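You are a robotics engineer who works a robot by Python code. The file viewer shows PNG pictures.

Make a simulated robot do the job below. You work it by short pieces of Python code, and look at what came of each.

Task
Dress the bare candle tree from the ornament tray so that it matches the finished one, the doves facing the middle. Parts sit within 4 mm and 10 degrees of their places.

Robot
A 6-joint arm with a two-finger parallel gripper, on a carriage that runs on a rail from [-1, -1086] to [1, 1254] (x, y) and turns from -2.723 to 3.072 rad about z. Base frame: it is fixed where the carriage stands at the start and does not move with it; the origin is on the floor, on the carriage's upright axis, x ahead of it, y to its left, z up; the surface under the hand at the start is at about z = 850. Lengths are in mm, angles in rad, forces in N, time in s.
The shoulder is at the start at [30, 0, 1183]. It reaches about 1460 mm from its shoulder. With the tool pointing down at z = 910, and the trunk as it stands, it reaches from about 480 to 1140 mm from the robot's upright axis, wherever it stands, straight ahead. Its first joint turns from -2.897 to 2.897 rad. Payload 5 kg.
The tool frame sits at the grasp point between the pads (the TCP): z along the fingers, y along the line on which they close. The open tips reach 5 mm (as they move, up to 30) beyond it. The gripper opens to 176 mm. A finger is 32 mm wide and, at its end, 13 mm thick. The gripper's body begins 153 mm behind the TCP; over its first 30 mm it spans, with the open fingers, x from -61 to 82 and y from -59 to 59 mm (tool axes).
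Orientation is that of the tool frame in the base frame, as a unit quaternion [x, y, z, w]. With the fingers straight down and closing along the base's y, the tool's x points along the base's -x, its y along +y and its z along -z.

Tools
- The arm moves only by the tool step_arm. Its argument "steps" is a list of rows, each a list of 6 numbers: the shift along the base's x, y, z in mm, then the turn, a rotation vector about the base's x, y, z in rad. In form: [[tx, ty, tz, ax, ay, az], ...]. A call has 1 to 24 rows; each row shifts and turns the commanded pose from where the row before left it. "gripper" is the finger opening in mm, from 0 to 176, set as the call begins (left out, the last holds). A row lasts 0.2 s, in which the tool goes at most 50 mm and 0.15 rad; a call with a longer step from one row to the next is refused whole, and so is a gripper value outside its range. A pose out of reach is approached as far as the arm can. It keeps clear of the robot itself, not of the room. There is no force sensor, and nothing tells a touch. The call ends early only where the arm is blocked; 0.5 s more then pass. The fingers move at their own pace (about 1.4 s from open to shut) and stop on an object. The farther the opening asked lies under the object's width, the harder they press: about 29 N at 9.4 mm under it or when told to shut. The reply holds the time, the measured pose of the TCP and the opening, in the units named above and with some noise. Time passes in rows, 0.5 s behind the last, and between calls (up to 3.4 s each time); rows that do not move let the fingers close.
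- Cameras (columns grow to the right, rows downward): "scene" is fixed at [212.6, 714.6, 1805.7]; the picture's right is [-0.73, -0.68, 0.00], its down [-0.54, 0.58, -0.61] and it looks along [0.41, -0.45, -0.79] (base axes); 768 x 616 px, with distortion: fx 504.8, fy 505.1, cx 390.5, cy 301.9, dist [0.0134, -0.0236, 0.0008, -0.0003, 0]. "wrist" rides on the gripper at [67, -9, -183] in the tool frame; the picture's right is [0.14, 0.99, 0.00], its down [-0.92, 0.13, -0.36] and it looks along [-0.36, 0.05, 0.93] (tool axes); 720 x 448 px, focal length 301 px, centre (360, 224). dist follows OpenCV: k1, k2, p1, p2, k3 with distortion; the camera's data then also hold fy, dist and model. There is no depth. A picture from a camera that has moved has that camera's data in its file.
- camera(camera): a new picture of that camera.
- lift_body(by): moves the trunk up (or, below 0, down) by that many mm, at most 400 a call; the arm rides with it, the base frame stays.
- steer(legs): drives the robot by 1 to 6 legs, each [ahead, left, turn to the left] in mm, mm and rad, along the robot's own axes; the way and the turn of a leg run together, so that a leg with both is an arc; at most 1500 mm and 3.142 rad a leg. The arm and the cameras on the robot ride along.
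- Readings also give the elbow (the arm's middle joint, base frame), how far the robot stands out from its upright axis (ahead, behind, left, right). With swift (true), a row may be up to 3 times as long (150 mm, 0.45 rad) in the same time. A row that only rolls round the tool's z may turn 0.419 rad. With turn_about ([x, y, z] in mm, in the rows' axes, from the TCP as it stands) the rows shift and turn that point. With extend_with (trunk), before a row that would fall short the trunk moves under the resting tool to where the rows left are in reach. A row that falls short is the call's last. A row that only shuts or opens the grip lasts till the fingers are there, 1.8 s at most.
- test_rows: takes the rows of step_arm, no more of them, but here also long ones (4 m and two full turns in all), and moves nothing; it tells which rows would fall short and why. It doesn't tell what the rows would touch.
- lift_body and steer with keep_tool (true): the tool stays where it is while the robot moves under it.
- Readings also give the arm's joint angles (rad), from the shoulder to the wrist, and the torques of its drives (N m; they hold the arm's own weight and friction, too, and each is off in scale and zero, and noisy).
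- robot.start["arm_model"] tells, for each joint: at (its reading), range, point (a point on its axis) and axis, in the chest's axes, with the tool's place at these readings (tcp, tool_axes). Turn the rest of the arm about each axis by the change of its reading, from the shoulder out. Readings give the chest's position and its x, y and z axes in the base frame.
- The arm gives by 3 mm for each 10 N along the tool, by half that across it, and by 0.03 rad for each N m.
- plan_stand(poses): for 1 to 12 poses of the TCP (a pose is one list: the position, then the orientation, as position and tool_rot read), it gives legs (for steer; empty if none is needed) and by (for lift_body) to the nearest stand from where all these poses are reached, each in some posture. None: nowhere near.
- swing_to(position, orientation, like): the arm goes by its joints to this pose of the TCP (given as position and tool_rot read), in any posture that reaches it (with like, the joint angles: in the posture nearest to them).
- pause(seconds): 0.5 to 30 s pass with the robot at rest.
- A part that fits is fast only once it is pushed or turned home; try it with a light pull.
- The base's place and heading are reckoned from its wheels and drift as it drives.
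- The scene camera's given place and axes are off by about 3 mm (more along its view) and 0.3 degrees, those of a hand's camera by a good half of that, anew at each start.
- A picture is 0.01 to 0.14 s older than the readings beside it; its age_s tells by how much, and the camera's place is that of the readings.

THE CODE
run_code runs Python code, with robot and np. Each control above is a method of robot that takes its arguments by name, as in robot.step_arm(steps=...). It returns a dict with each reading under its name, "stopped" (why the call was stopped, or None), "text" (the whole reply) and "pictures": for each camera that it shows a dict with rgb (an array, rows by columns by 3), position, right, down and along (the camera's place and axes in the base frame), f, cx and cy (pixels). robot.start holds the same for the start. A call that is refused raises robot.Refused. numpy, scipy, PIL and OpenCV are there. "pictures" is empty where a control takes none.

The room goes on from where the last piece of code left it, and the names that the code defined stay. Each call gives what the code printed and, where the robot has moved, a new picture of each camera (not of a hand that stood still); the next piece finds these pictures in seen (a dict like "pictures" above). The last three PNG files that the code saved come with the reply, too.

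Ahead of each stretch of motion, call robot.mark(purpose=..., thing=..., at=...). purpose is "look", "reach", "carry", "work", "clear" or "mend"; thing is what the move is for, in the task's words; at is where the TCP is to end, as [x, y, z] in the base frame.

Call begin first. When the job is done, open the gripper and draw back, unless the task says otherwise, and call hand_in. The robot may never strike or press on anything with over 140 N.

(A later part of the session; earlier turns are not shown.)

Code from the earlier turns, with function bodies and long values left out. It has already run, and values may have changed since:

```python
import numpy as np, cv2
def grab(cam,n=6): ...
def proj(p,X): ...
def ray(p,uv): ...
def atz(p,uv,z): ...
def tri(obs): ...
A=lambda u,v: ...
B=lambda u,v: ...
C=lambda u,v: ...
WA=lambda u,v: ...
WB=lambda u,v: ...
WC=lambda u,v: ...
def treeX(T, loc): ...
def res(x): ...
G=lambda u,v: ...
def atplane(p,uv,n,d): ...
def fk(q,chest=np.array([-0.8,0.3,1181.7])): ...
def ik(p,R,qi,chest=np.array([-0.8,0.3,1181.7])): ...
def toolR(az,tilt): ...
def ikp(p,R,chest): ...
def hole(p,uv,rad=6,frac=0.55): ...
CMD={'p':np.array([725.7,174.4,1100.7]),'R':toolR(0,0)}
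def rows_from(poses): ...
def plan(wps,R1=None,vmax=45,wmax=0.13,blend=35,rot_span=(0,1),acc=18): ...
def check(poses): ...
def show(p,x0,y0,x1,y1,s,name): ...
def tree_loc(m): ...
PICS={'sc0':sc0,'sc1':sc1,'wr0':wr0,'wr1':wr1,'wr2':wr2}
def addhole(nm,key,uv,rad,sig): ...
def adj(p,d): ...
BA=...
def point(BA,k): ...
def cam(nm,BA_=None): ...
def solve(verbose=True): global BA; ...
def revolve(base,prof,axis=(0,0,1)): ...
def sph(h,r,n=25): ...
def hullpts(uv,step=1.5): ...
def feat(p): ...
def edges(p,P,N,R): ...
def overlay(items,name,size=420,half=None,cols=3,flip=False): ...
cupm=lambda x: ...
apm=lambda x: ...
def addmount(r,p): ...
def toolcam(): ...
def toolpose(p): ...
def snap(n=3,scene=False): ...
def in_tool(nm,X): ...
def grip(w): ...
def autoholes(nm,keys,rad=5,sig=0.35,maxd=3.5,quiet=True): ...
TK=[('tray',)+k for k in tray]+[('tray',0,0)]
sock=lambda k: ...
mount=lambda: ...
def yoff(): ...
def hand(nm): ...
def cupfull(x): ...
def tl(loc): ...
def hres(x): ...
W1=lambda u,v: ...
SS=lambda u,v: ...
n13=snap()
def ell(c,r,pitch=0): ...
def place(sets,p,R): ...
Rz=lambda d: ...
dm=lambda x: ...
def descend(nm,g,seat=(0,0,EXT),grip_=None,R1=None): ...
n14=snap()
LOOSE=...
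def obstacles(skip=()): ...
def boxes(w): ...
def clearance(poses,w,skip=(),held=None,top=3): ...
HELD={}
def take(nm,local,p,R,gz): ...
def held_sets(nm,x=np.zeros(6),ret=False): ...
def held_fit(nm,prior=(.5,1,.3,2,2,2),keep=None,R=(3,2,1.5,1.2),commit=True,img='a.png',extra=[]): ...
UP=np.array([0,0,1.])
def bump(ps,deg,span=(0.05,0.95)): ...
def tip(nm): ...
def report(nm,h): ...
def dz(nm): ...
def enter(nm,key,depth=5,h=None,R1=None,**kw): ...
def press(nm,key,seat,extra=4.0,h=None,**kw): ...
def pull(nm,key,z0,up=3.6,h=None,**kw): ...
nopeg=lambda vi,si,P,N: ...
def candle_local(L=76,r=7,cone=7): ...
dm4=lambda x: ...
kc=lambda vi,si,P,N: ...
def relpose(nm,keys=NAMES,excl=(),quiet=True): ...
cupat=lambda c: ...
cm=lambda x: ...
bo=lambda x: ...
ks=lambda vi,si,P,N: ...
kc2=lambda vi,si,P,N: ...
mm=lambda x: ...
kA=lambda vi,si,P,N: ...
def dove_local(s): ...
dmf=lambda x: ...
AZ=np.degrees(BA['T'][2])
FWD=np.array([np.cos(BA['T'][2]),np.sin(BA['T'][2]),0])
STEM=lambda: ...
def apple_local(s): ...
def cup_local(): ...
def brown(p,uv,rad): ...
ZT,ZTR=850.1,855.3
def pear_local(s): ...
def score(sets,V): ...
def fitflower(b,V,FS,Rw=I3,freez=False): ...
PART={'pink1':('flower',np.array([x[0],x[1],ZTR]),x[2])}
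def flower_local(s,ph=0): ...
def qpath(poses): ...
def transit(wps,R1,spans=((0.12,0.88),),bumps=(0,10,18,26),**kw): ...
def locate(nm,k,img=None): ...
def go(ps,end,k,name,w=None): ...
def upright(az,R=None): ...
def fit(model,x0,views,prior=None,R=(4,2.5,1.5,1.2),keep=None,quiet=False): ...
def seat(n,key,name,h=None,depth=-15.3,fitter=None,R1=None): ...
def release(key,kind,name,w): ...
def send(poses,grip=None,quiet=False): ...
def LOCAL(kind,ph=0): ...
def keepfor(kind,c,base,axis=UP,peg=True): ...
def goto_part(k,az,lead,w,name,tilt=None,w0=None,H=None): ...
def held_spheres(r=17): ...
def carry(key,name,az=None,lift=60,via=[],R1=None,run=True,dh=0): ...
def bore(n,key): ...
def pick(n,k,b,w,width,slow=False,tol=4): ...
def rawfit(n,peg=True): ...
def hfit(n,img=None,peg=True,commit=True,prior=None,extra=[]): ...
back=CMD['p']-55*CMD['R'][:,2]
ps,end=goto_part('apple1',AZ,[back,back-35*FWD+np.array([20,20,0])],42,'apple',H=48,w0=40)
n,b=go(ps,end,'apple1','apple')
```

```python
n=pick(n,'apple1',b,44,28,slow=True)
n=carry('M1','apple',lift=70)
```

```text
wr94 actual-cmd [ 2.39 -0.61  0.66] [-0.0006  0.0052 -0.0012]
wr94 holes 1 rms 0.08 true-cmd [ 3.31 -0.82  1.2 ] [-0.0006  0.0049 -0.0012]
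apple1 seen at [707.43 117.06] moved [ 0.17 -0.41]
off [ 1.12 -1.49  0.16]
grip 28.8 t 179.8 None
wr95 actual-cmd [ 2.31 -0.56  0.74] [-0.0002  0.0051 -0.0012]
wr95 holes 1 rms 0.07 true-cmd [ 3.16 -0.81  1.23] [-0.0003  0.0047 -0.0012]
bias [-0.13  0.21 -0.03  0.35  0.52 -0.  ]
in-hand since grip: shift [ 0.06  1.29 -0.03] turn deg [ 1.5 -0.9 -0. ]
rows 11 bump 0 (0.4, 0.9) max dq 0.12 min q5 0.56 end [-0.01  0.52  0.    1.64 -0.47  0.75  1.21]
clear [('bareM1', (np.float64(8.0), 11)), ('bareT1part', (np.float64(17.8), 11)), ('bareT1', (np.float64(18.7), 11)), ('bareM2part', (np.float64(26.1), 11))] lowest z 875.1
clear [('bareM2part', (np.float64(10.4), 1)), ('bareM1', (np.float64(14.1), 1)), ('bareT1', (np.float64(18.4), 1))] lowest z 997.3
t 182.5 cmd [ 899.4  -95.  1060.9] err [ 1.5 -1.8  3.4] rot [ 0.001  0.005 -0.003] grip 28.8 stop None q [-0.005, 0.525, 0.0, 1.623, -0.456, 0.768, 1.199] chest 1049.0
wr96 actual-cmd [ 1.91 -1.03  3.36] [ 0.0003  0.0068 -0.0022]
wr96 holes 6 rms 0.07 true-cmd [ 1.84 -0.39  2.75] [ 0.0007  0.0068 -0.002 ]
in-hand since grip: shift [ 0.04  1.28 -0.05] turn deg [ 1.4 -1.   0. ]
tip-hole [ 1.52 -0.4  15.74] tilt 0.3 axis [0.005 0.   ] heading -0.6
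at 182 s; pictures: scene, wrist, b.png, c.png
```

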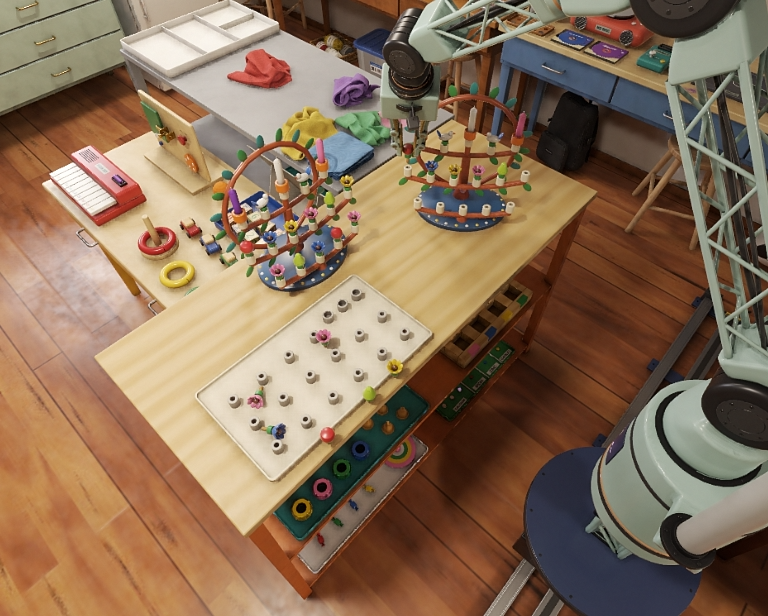

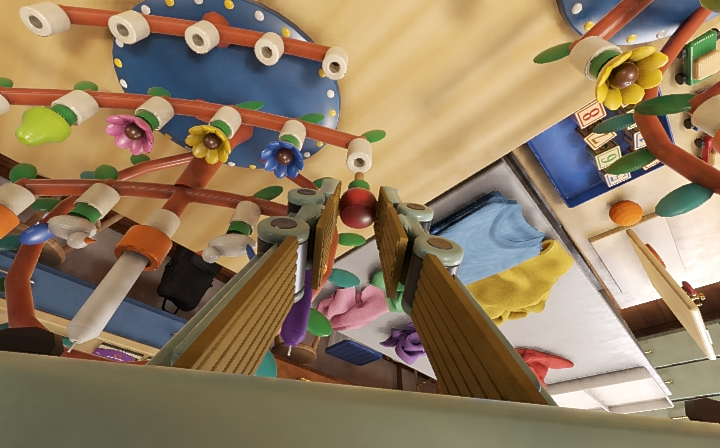

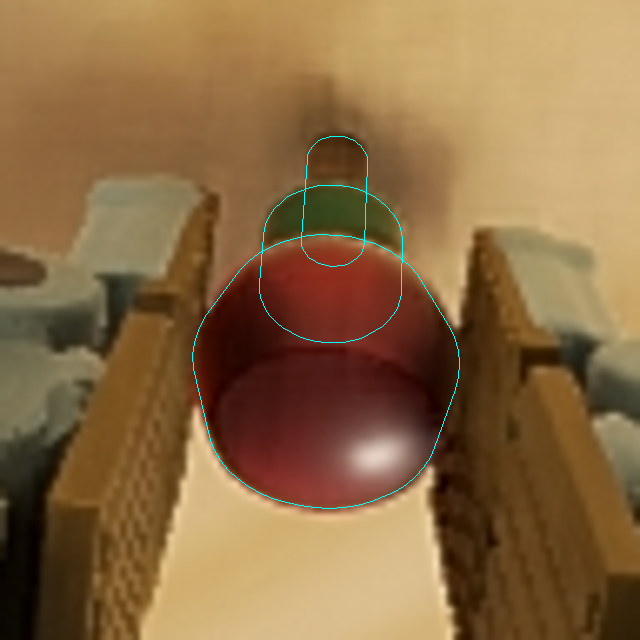

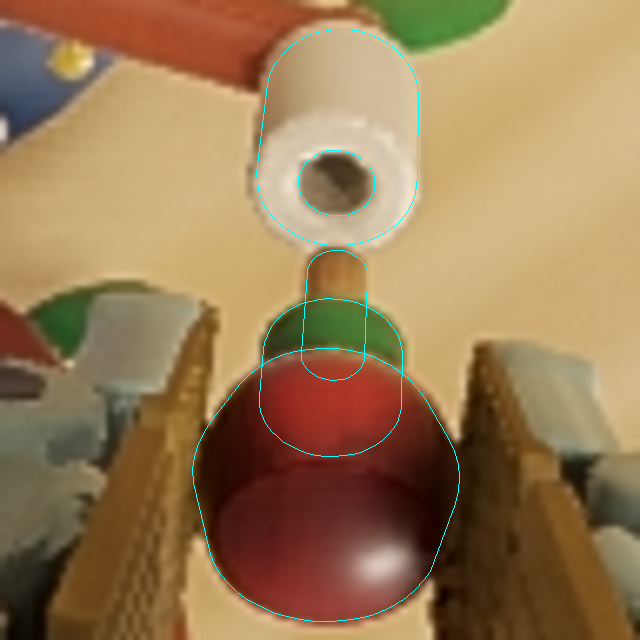

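```python
n=seat(n,'M1','apple')
back=release('M1','apple','apple',43)
ps,end=goto_part('yel1',AZ,[back,back-70*FWD],47,'yellow flower',w0=43)
n,b=go(ps,end,'yel1','yellow flower')
```

```text
wr97 actual-cmd [ 1.6  -0.18  1.68] [-0.0002  0.0064 -0.0009]
wr97 holes 4 rms 0.12 true-cmd [ 1.47 -0.36  1.16] [-0.      0.0063 -0.0011]
in-hand since grip: shift [ 0.06  1.19 -0.04] turn deg [ 0.7 -0.4 -0. ]
tip-hole [-0.34 -0.01 -7.09] tilt 0.2 axis [0.004 0.001] heading -0.6
wr98 actual-cmd [ 2.24 -0.34  4.68] [-0.0025  0.0006 -0.0001]
wr98 holes 4 rms 0.19 true-cmd [ 1.51 -0.43  4.3 ] [-0.0023  0.0008 -0.0007]
in-hand since grip: shift [-0.02  1.34 -0.04] turn deg [ 1.9 -0.3 -0. ]
tip-hole [  0.2   -0.2  -14.92] tilt 0.2 axis [-0.001  0.003] heading -0.6
give 3.14
grip 43.2 t 185.1 None
rows 15 bump 0 (0.15, 0.88) max dq 0.09 min q5 0.71 end [-0.76  0.44  0.    2.11 -0.66  0.75  2.18]
clear [('bareM1part', (np.float64(4.0), 1)), ('bareM2part', (np.float64(8.4), 1)), ('bareM1', (np.float64(16.2), 1)), ('yel1', (np.float64(18.8), 15))] lowest z 918.3
clear [('pear2', (np.float64(18.7), 1)), ('traypeg', (np.float64(20.0), 1))] lowest z 873.3
t 188.6 cmd [564.9 317.8 952.2] err [ 3.1 -1.8  1.4] rot [-0.002 -0.001  0.001] grip 43.2 stop None q [-0.759, 0.438, 0.0, 2.101, -0.663, 0.756, 2.176] chest 1049.0
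wr99 actual-cmd [ 3.88 -0.25  1.32] [0.0005 0.0006 0.0018]
wr99 holes 10 rms 0.07 true-cmd [ 3.84 -1.14  1.68] [-0.0001  0.0008  0.0009]
yel1 seen at [570.77 309.98] moved [ 0.76 -1.08]
at 189 s; pictures: scene, wrist, b.png, a.png
```

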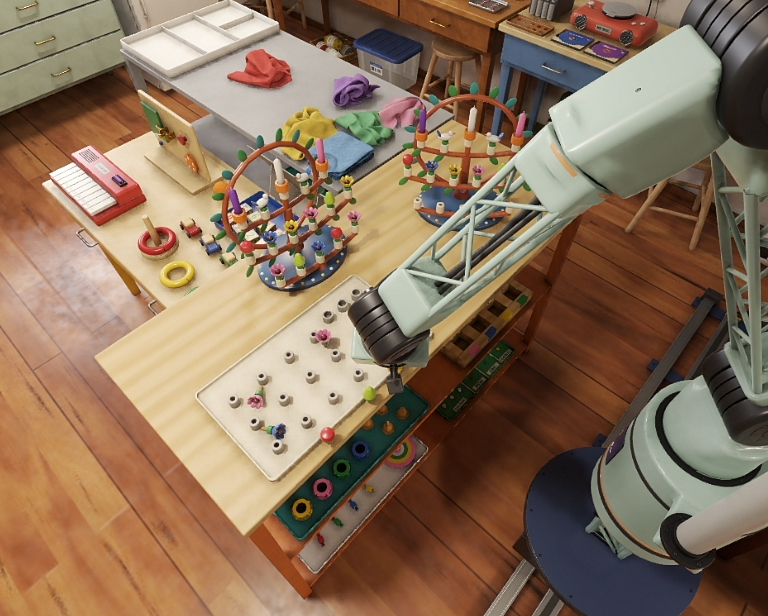

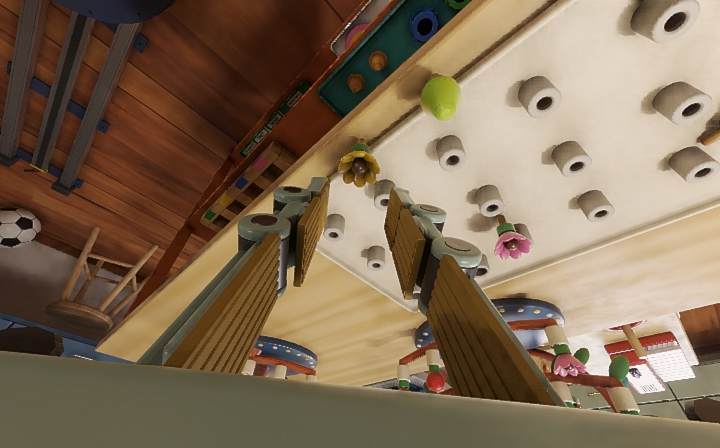

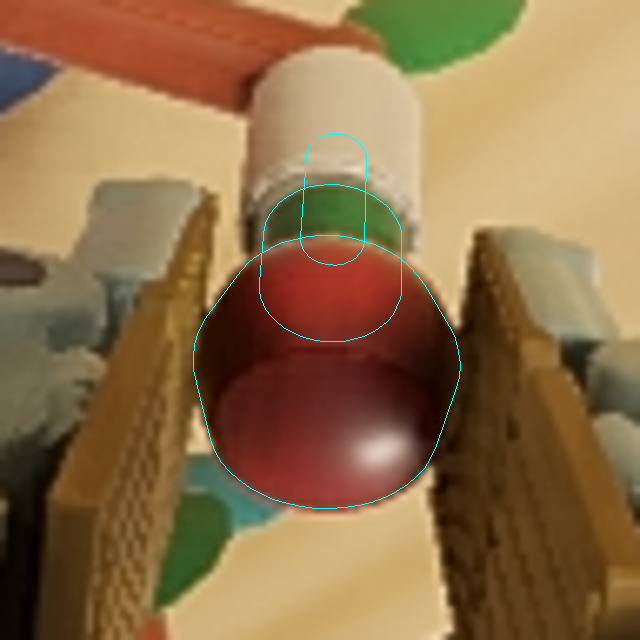

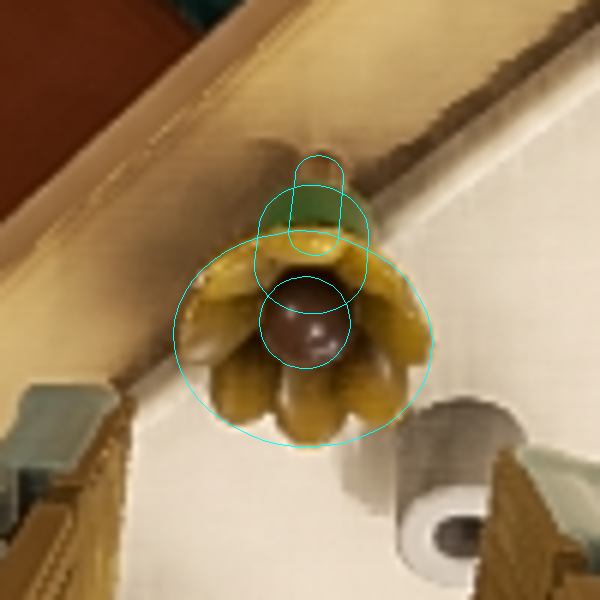

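```python
_locate=locate
def locate(nm,k,img=None):
    b=_locate(nm,k,img);b0=PART[k][1];l=CMD['R'][:,1].copy();l[2]=0;l/=np.linalg.norm(l);d=b-b0
    return b0+l*(d@l)+0.4*(d-l*(d@l))
b=locate(n,'yel1')
n=pick(n,'yel1',b,47,33,slow=True)
ps=carry('M6','yellow flower',lift=65,run=False);print(robot.test_rows(steps=rows_from(ps))['text'])
n=carry('M6','yellow flower',lift=65,via=[] if 'every row' in robot.test_rows(steps=rows_from(ps))['text'] else [np.array([670,0,1020.])])
```

```text
yel1 seen at [570.77 309.98] moved [ 0.76 -1.08]
wr100 actual-cmd [ 2.19 -0.2   1.21] [-0.0027  0.0007 -0.0007]
wr100 holes 7 rms 0.14 true-cmd [ 2.56 -0.65  1.35] [-0.0028  0.0009 -0.0012]
yel1 seen at [570.79 310.3 ] moved [ 0.77 -0.76]
off [-1.09  0.95  0.16]
grip 32.8 t 190.6 None
wr101 actual-cmd [ 3.38 -0.34  1.3 ] [-0.0001  0.      0.0003]
wr101 holes 7 rms 0.11 true-cmd [ 3.32 -1.39  1.84] [-0.0006  0.0003 -0.0004]
bias [-0.51 -0.01 -0.02 -0.48  0.69  0.  ]
in-hand since grip: shift [ 1.07 -0.65  0.04] turn deg [-1.1  0.8 -0. ]
rows 17 bump 0 (0.4, 0.9) max dq 0.12 min q5 0.48 end [ 0.29  0.26  0.    2.11 -0.6   0.48  1.09]
clear [('bareM6', (np.float64(8.0), 17)), ('pear2', (np.float64(17.2), 1)), ('bareT5part', (np.float64(18.2), 17)), ('bareT5', (np.float64(19.7), 17))] lowest z 875.1
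clear [('bareM5part', (np.float64(8.0), 1)), ('bareM6', (np.float64(16.3), 1)), ('bareT5', (np.float64(19.5), 1))] lowest z 997.5
would fall short: row 7, 8, 9, 10, 11, 12, 13, 14 (row 7: the arm would meet the robot's body; short by 28.0 mm and 0.0 rad; another posture of the arm reaches the last pose; with extend_with the robot looks for a place from which the rows are in reach)
rows 18 bump 0 (0.4, 0.9) max dq 0.12 min q5 0.48 end [ 0.29  0.26  0.    2.11 -0.6   0.48  1.09]
clear [('bareM6', (np.float64(8.0), 18)), ('pear2', (np.float64(17.2), 1)), ('bareT5part', (np.float64(18.2), 18)), ('bareT5', (np.float64(19.7), 18))] lowest z 875.0
clear [('bareM5part', (np.float64(8.0), 1)), ('bareM6', (np.float64(16.3), 1)), ('bareT5', (np.float64(19.5), 1))] lowest z 997.5
t 194.7 cmd [ 664.5 -282.  1061.2] err [3.6 0.3 1.5] rot [ 0.001  0.005 -0.001] grip 32.8 stop None q [0.291, 0.264, 0.0, 2.093, -0.59, 0.492, 1.08] chest 1049.0
wr102 actual-cmd [ 2.67 -0.32  0.88] [-0.0009  0.0066 -0.0014]
wr102 holes 6 rms 0.14 true-cmd [2.54 0.09 1.5 ] [-0.0006  0.0065 -0.0007]
in-hand since grip: shift [ 1.13 -0.74  0.04] turn deg [-0.4 -0.3 -0. ]
tip-hole [ 2.21 -0.78 14.46] tilt 1.2 axis [0.003 0.022] heading 0.2
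at 195 s; pictures: scene, wrist, b.png, c.png
```

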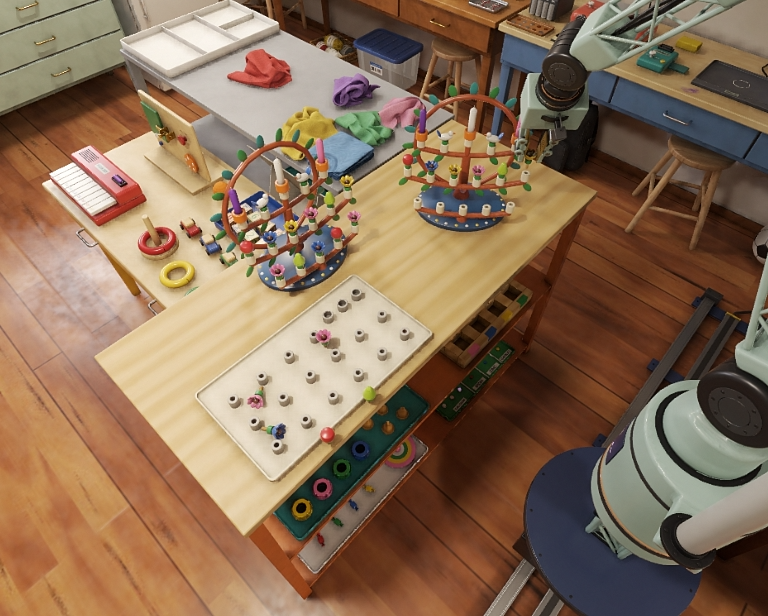

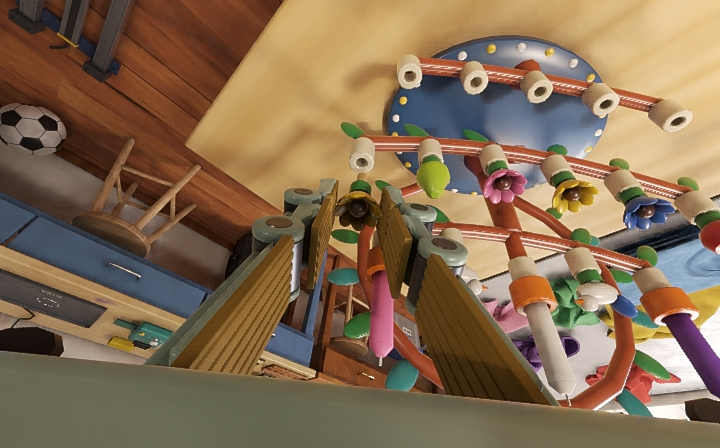

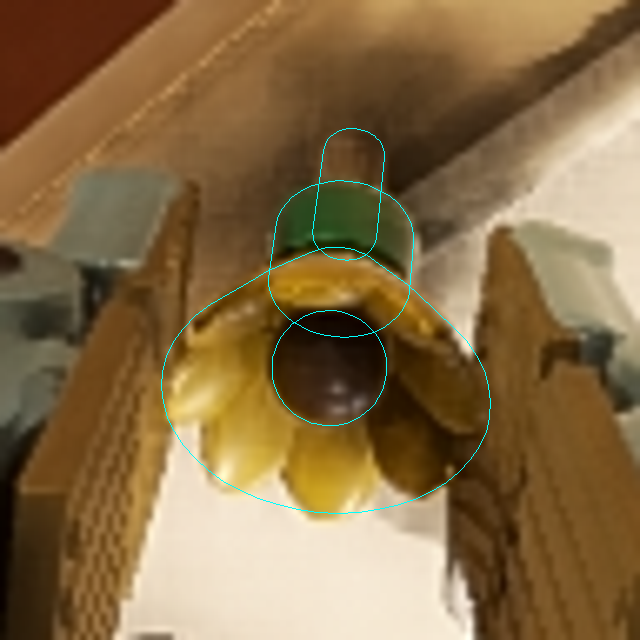

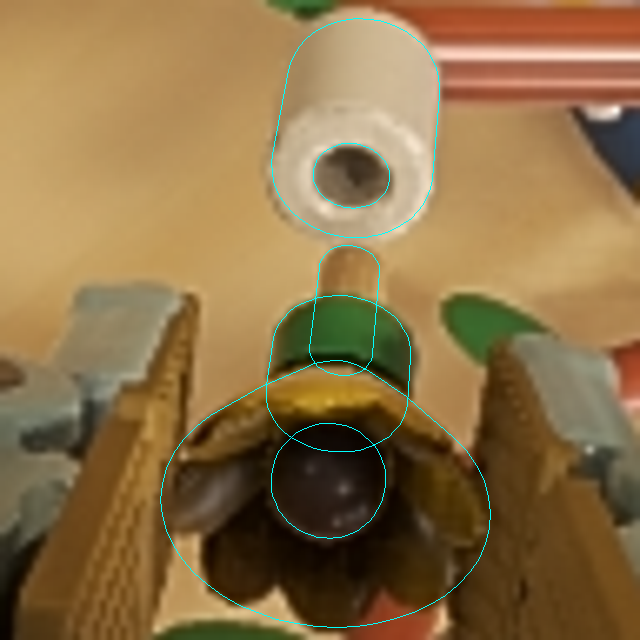

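```python
n=seat(n,'M6','yellow flower')
back=release('M6','flower','yellow flower',44)
def axisR(hd,el):
    hd,el=np.radians(hd),np.radians(el);z=np.array([np.cos(el)*np.cos(hd),np.cos(el)*np.sin(hd),np.sin(el)]);y=np.array([-np.sin(hd),np.cos(hd),0]);return np.stack([np.cross(y,z),y,z],1)
LY={};o=[]
for k,sp,tp_,vs in [('blueL',[(n14,(430+415/6,100+258/6)),('wr1',(290+1272/3.5,488/3.5)),(n13,(488,102))],[('wr81',(226,96)),('wr75',(291,107)),('wr1',(290+1243/3.5,580/3.5))],[n13,n14,'wr75','wr81','wr1']),
                    ('pinkL',[(n14,(430+205/6,100+762/6)),('wr81',(248,165)),('wr75',(273,168))],[('wr1',(290+1037/3.5,732/3.5)),(n13,(424,198)),('wr0',WB(948,710))],[n13,'wr75','wr81','wr1','wr0'])]:
    c_,r1=tri([(cam(a),np.array(u,float)) for a,u in sp]);t_,r2=tri([(cam(a),np.array(u,float)) for a,u in tp_]);d=c_-t_
    hd,el=np.degrees(np.arctan2(d[1],d[0])),np.degrees(np.arcsin(d[2]/np.linalg.norm(d)));print(k,c_,t_,np.linalg.norm(d),hd,el,r1,r2)
    V=[cam(a) for a in vs];m=lambda x:place(LOCAL('flower'),x[:3]-38.6*axisR(x[3],x[4])[:,2],axisR(x[3],x[4]))
    ax=axisR(hd,el)[:,2]
    def keep(vi,si,P,N):
        view=(V[vi]['position']-c_);view/=np.linalg.norm(view)
        if si==0: return keepfor('flower',V[vi],t_,ax)(vi,si,P,N)&(view@ax>0.5)
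        return keepfor('flower',V[vi],t_,ax)(vi,si,P,N)
    x=fit(m,[*c_,hd,el],V,prior=[2,2,2,5,5],keep=keep,R=(3,2,1.5,1.2));LY[k]=x;o+=[(c,m(x)) for c in V[:4]]
overlay(o,'a.png',cols=4,size=380)
```

```text
wr103 actual-cmd [2.92 0.22 1.5 ] [ 0.0008  0.0063 -0.0014]
wr103 holes 5 rms 0.16 true-cmd [ 1.97 -0.31  0.96] [ 0.0002  0.0073 -0.0005]
in-hand since grip: shift [ 1.2  -0.98  0.03] turn deg [-1.6  0.4  0. ]
tip-hole [-0.61 -0.36 -6.05] tilt 1.2 axis [0.003 0.021] heading 0.2
wr104 actual-cmd [3.21 0.72 3.04] [-0.0026  0.0038 -0.0009]
wr104 holes 5 rms 0.13 true-cmd [ 2.46 -0.3   3.34] [-0.0031  0.0041 -0.0005]
in-hand since grip: shift [ 1.32 -0.85  0.03] turn deg [-1.6  1.   0. ]
tip-hole [  0.37  -0.36 -15.67] tilt 1.4 axis [0.    0.024] heading 0.2
give 2.38
grip 44.0 t 197.8 None
blueL [644.6484 560.1827 872.169 ] [679.3306 577.1276 859.3709] 40.66666374900181 -153.9610492492867 18.343193505831426 [array([-1. , -1.9]), array([1. , 0.7]), array([-0.5,  0.3])] [array([ 0.6, -0.3]), array([-1.1, -0.7]), array([0.3, 0.4])]
fit [ 647.09  561.12  869.71 -154.26   15.07] median res 0.26 n 447
pinkL [730.0772 551.2108 871.2379] [752.0612 521.2039 858.7147] 39.24983992380415 126.22768358361961 18.606457181600792 [array([ 0.1, -0.1]), array([ 0. , -0.2]), array([-0.2,  0.2])] [array([0.1, 0.2]), array([0.5, 0.4]), array([-0.3, -0.3])]
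fit [731.28 550.41 869.36 125.6   14.25] median res 0.29 n 298
at 198 s; pictures: scene, wrist, b.png, a.png
```

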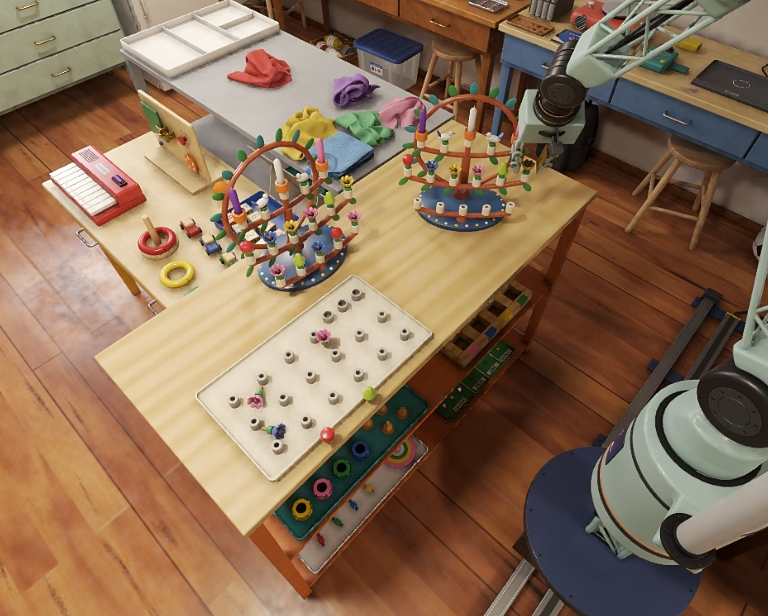

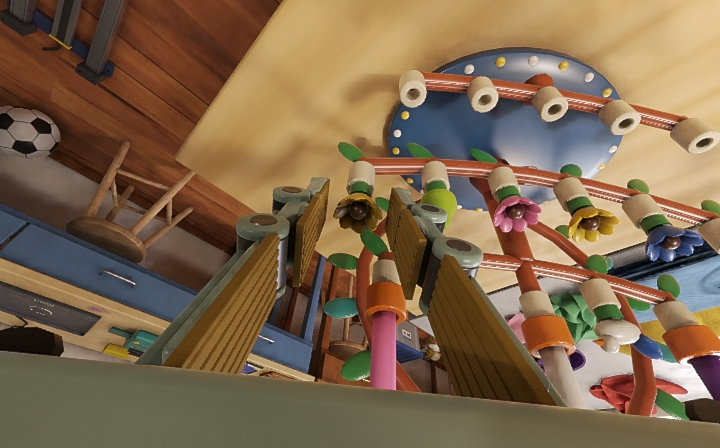

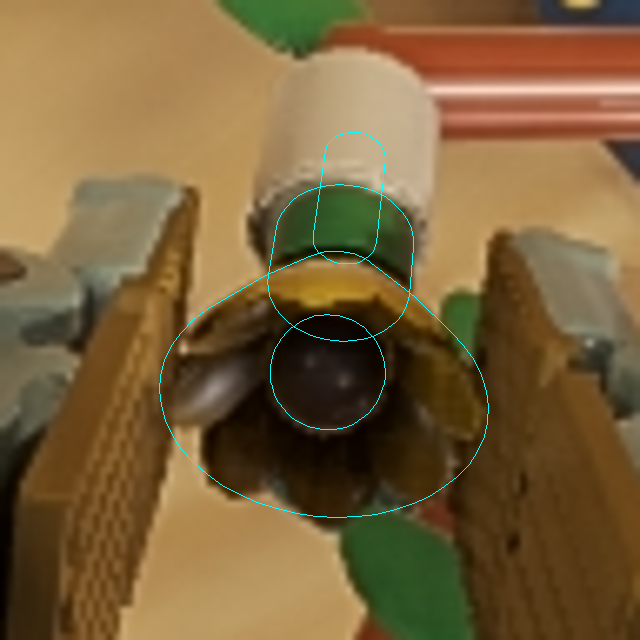

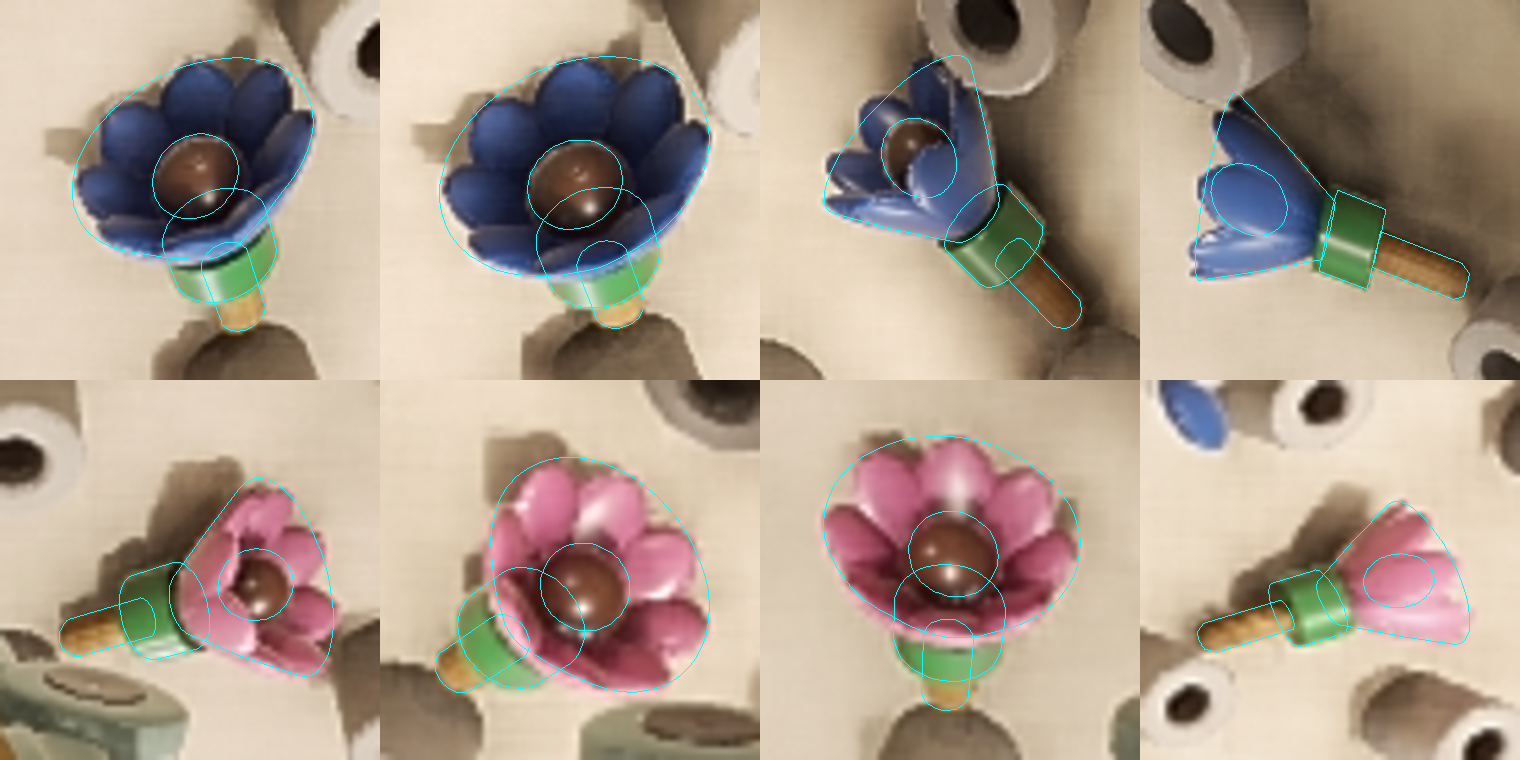

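```python
def lypose(x):
    R=axisR(x[3],x[4]);return x[:3]-38.6*R[:,2],R
tb,Rb=lypose(LY['blueL']);hb=Rb[:,2]*[1,1,0];hb/=np.linalg.norm(hb)
LOOSE['blueL']=[*(tb+38*Rb[:,2]),18];tpk,Rpk=lypose(LY['pinkL']);LOOSE['pinkL']=[*(tpk+38*Rpk[:,2]),18]
RBc=toolR(LY['blueL'][3]+180,0)
tipc=tb+30*Rb[:,2]-16*hb;tipc[2]=860;end=tipc-RBc@[0,yoff(),30];pre=end+36*UP;print(tipc,RBc[:,0],hb)
ps=transit([back,np.array([665,-100,1045.]),pre+[0,-45,40],pre],RBc,spans=((0.15,0.88),),bumps=(0,10),vmax=48)
clearance(ps,44,top=4);print(robot.test_rows(steps=rows_from(ps))['text'])
robot.mark(purpose="reach",thing="lying blue flower",at=list(end.round(0)))
send(ps);n=snap();relpose(n,TK)
def lyfit(k,views,prior=(1,1,1,2,1),img='a.png',x0=None):
    V=[cam(a) for a in views];x0=LY[k] if x0 is None else x0;t_,R_=lypose(x0);ax=R_[:,2]
    m=lambda x:place(LOCAL('flower'),*lypose(x))
    def keep(vi,si,P,N):
        view=(V[vi]['position']-x0[:3]);view/=np.linalg.norm(view);k0=keepfor('flower',V[vi],t_,ax)(vi,si,P,N)
        return k0&(view@ax>0.5) if si==0 else k0
    x=fit(m,x0,V,prior=prior,keep=keep,R=(3,2,1.5,1.2));overlay([(c,m(x)) for c in V[:3]],img,size=560,half=50);return x
x=lyfit('blueL',[n,n14,'wr81','wr75',n13])
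```

```text
[668.9846 571.674  860.    ] [-0.9008 -0.4343 -0.    ] [-0.9008 -0.4343  0.    ]
rows 22 bump 0 (0.15, 0.88) max dq 0.13 min q5 0.43 end [-0.73  0.71  0.    1.52  0.    0.91  0.28]
clear [('bareM6part', (np.float64(3.9), 1)), ('bareM5part', (np.float64(9.4), 1)), ('bareM6', (np.float64(16.4), 1)), ('blueL', (np.float64(17.1), 22))] lowest z 896.0
every row is in reach
t 202.6 cmd [668.9 571.9 926. ] err [ 1.1 -1.6  1. ] rot [-0.01 -0.    0.  ] grip 44.0 stop None q [-0.731, 0.714, 0.0, 1.511, -0.009, 0.923, 0.286] chest 1049.0
wr105 actual-cmd [ 1.67 -0.49  0.05] [-0.0116  0.0005  0.0007]
wr105 holes 10 rms 0.2 true-cmd [ 1.28 -0.66  0.89] [-0.0122  0.0002  0.0002]
fit [ 647.12  561.28  869.58 -154.49   14.66] median res 0.26 n 469
at 203 s; pictures: scene, wrist, a.png
```

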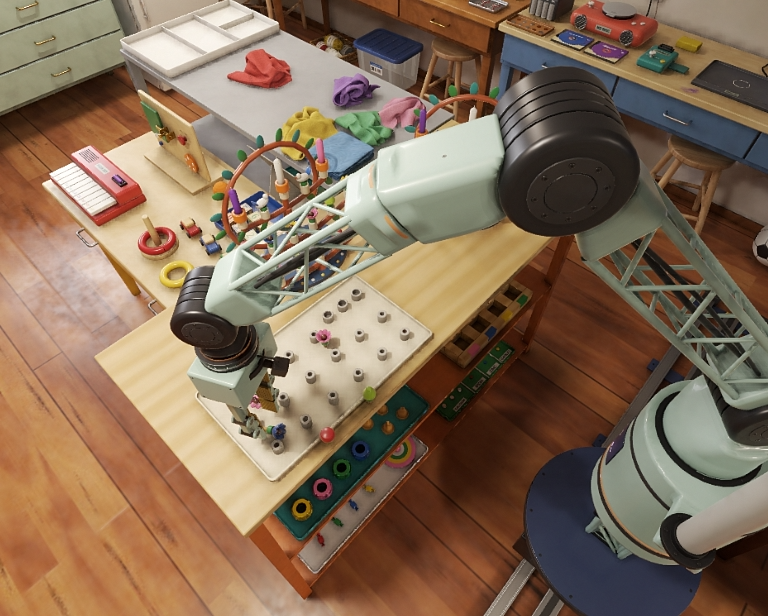

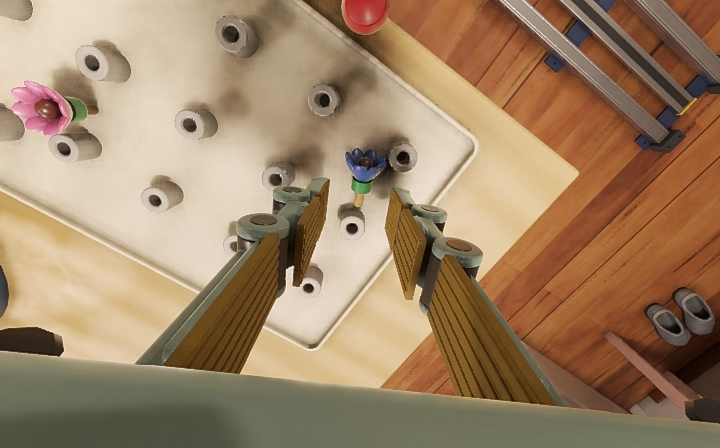

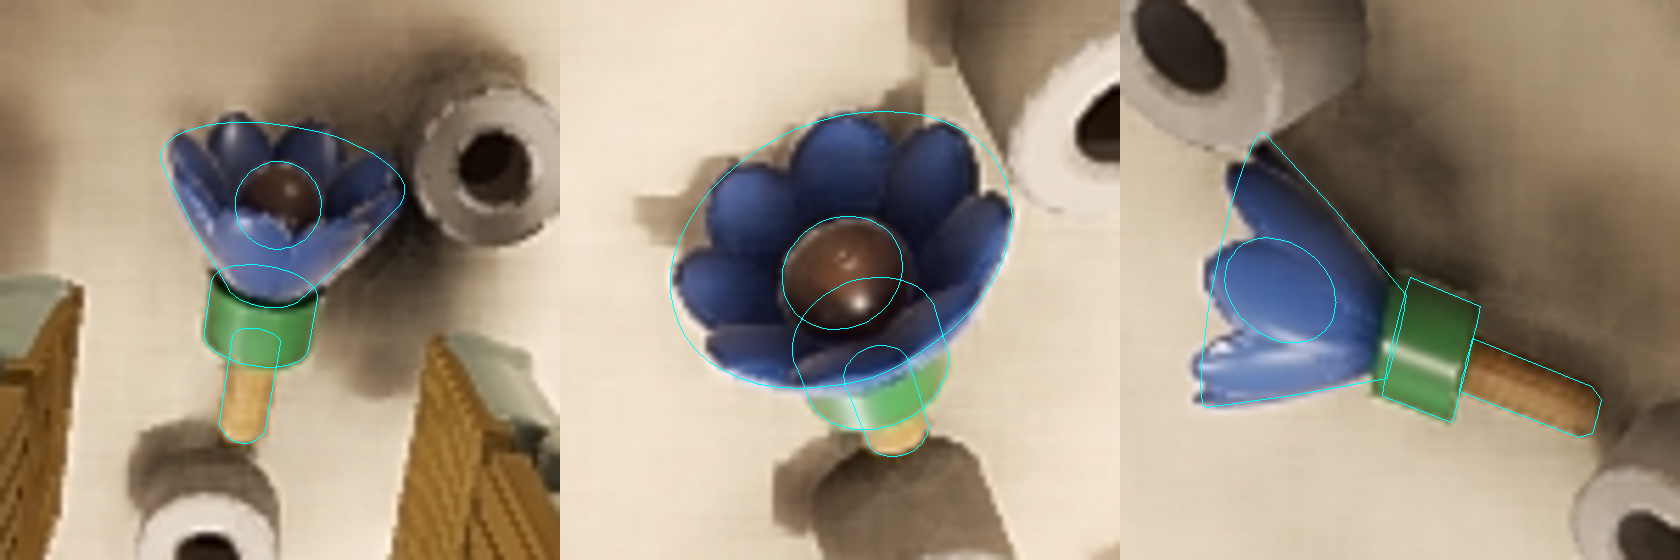

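```python
LY['blueL']=x;tb,Rb=lypose(x)
tipc=tb+30*Rb[:,2]-16*hb;tipc[2]=860
descend(n,tipc,seat=(0,0,30),grip_=32)
n=snap();relpose(n,TK)
print('target in hand',in_tool(n,tipc)[0]-[0,yoff(),30])
print('collar',in_tool(n,tb+21.5*Rb[:,2]),'peg(1,5)',in_tool(n,point(BA,('tray',1,5))),'peg(0,5)',in_tool(n,point(BA,('tray',0,5))))
overlay([(cam(n),place(LOCAL('flower'),tb,Rb))],'a.png',size=900,half=65)
```

```text
t 203.9 cmd [667.7 573.  889.1] err [ 2.2 -1.1  1. ] rot [-0.008 -0.002  0.   ] grip 32.0 stop None q [-0.731, 0.742, 0.0, 1.539, -0.007, 0.866, 0.288] chest 1049.0
wr106 actual-cmd [ 1.59 -1.33  1.62] [-0.0089 -0.0009 -0.0003]
wr106 holes 10 rms 0.14 true-cmd [ 1.21 -1.66  2.22] [-0.0095 -0.0009 -0.0001]
target in hand [-0.4336  0.8245  1.3197]
collar [[ 7.3603  0.5164 26.09  ]] peg(1,5) [[-28.2527  -2.5309  13.9749]] peg(0,5) [[34.3904 28.5352 13.9017]]
at 204 s; pictures: scene, wrist, a.png
```

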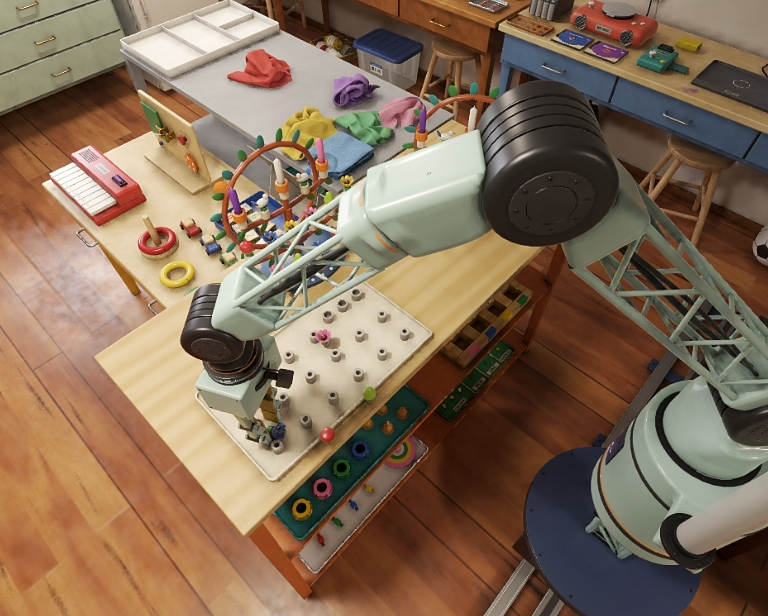

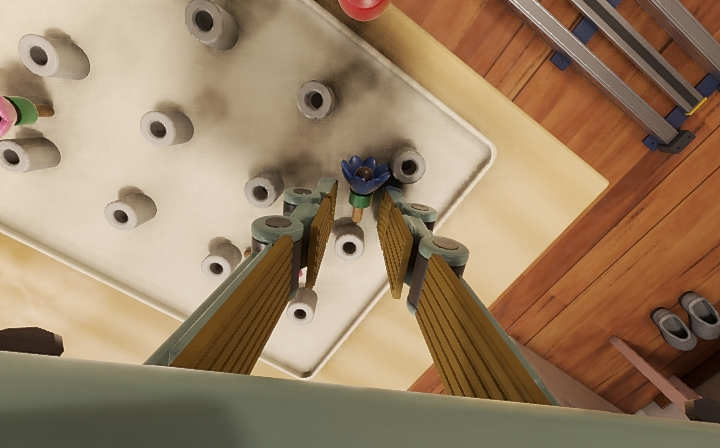

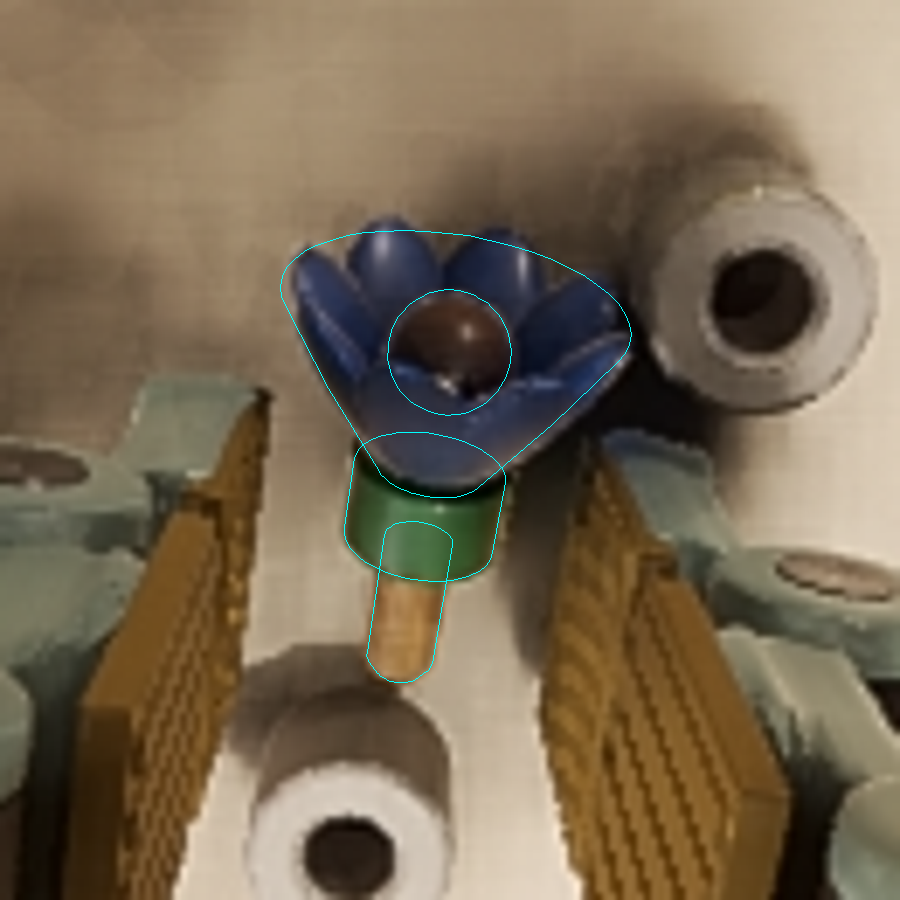

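```python
take(n,LOCAL('flower'),tb,Rb,28.);HELD['kind']='flower';HELD['n0']=n
r=grip(2);n=snap();relpose(n,TK)
x=lyfit('blueL',[n],prior=(2,2,.3,4,2));print(x-LY['blueL'])
show(PICS[n],300,140,420,260,7,'b.png')
```

```text
grip 17.2 t 204.6 None
wr107 actual-cmd [ 1.23 -0.47  1.49] [-0.0082  0.0001  0.0018]
wr107 holes 9 rms 0.16 true-cmd [ 1.1  -1.66  1.38] [-0.0088 -0.0002  0.0006]
fit [ 645.69  560.61  869.58 -156.28   13.89] median res 0.25 n 101
[-1.4295 -0.6728 -0.0057 -1.7847 -0.7663]
at 205 s; pictures: scene, wrist, a.png, b.png
```

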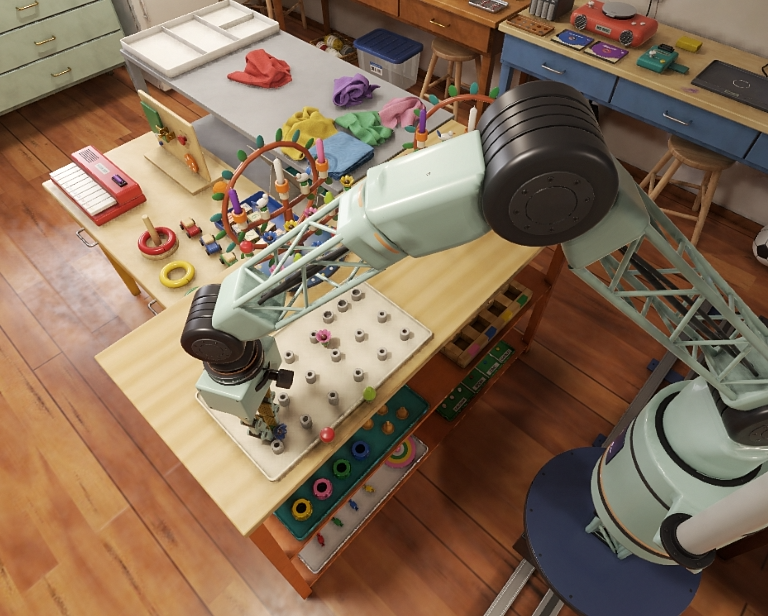

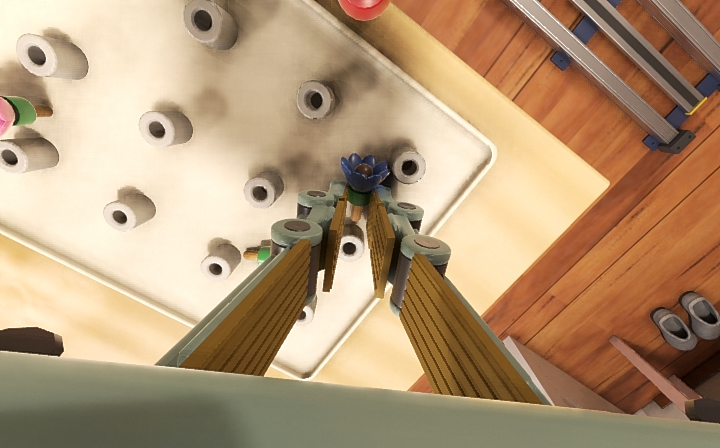

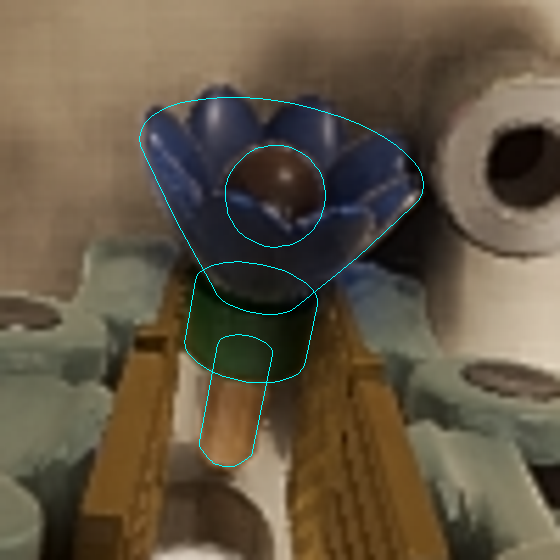

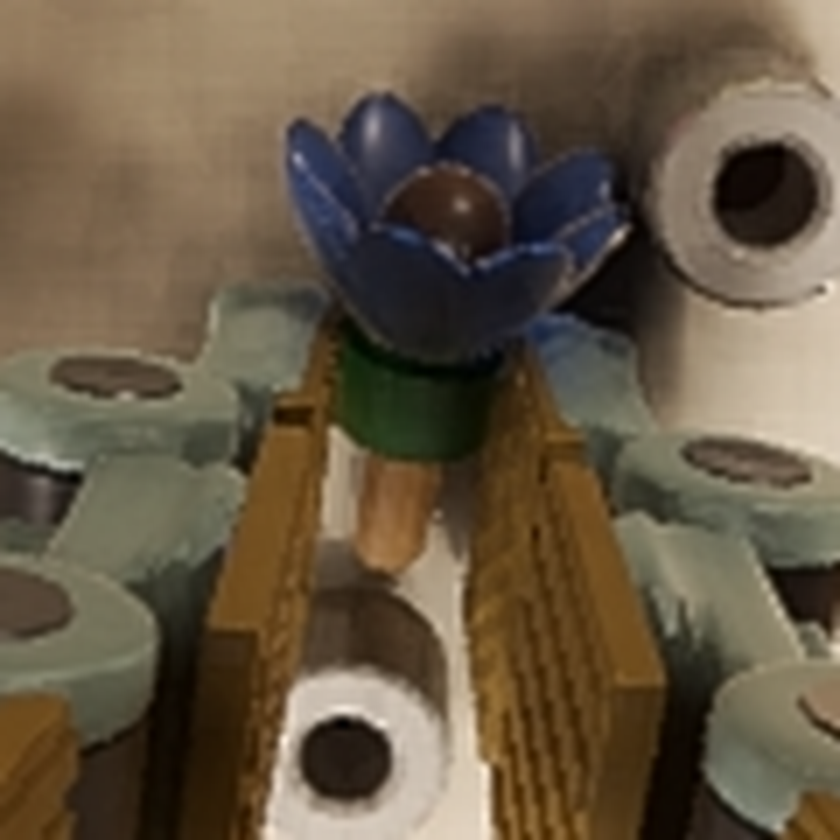

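```python
xB=x.copy();take(n,LOCAL('flower'),*lypose(xB),28.);LOOSE.pop('blueL')
zt_tray=hand(n)[0][2]
R1=toolR(AZ+180,0);lay=np.array([690,95,zt_tray-(ZTR-ZT)]);pre=lay+14*UP
ps=transit([CMD['p']+70*UP,pre+[0,45,50],pre],R1,spans=((0.12,0.9),),bumps=(0,),vmax=42)
hs=np.array([[*(HELD['p']+HELD['R']@[0,0,z]),rr] for z,rr in [(3,4),(10,4),(20,8),(40,17)]])
clearance(ps,17,held=hs,top=4)
robot.mark(purpose="carry",thing="lying blue flower",at=list(lay.round(0)))
r=send(ps);n=snap();relpose(n,TK+['L1','L2','L3','L4','L5'])
t,R=tip(n);a=R[:,2];x0=np.r_[t+38.6*a,np.degrees(np.arctan2(a[1],a[0])),np.degrees(np.arcsin(a[2]))];print(x0)
x=lyfit('blueL',[n],prior=(2,2,.5,4,3),x0=x0);print(x-x0,hand(n)[0]-lay)
show(PICS[n],300,140,420,260,7,'b.png')
```

```text
rows 20 bump 0 (0.12, 0.9) max dq 0.18 min q5 0.61 end [-0.14  0.52  0.    2.01  0.    0.61 -2.11]
clear [('traypeg', (np.float64(-1.6), 1)), ('pink1', (np.float64(22.2), 10)), ('pinkL', (np.float64(23.6), 1))] lowest z 862.5
t 209.1 cmd [690.   95.  899.3] err [ 2.  -1.1  1.2] rot [ 0.004 -0.002  0.001] grip 17.2 stop None q [-0.138, 0.515, 0.0, 2.007, 0.005, 0.618, -2.115] chest 1049.0
wr108 actual-cmd [ 2.03 -0.14  1.23] [ 0.0023 -0.0018  0.0039]
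wr108 holes 2 rms 0.11 true-cmd [ 2.62 -0.09  1.79] [ 0.0026 -0.0021  0.0035]
[708.2744  74.9258 880.056  -52.939   13.6519]
fit [708.6   74.76 880.07 -52.59  12.47] median res 0.18 n 103
[ 0.323  -0.1615  0.0117  0.347  -1.1869] [ 2.62   -0.0937 15.7879]
at 209 s; pictures: scene, wrist, a.png, b.png
```

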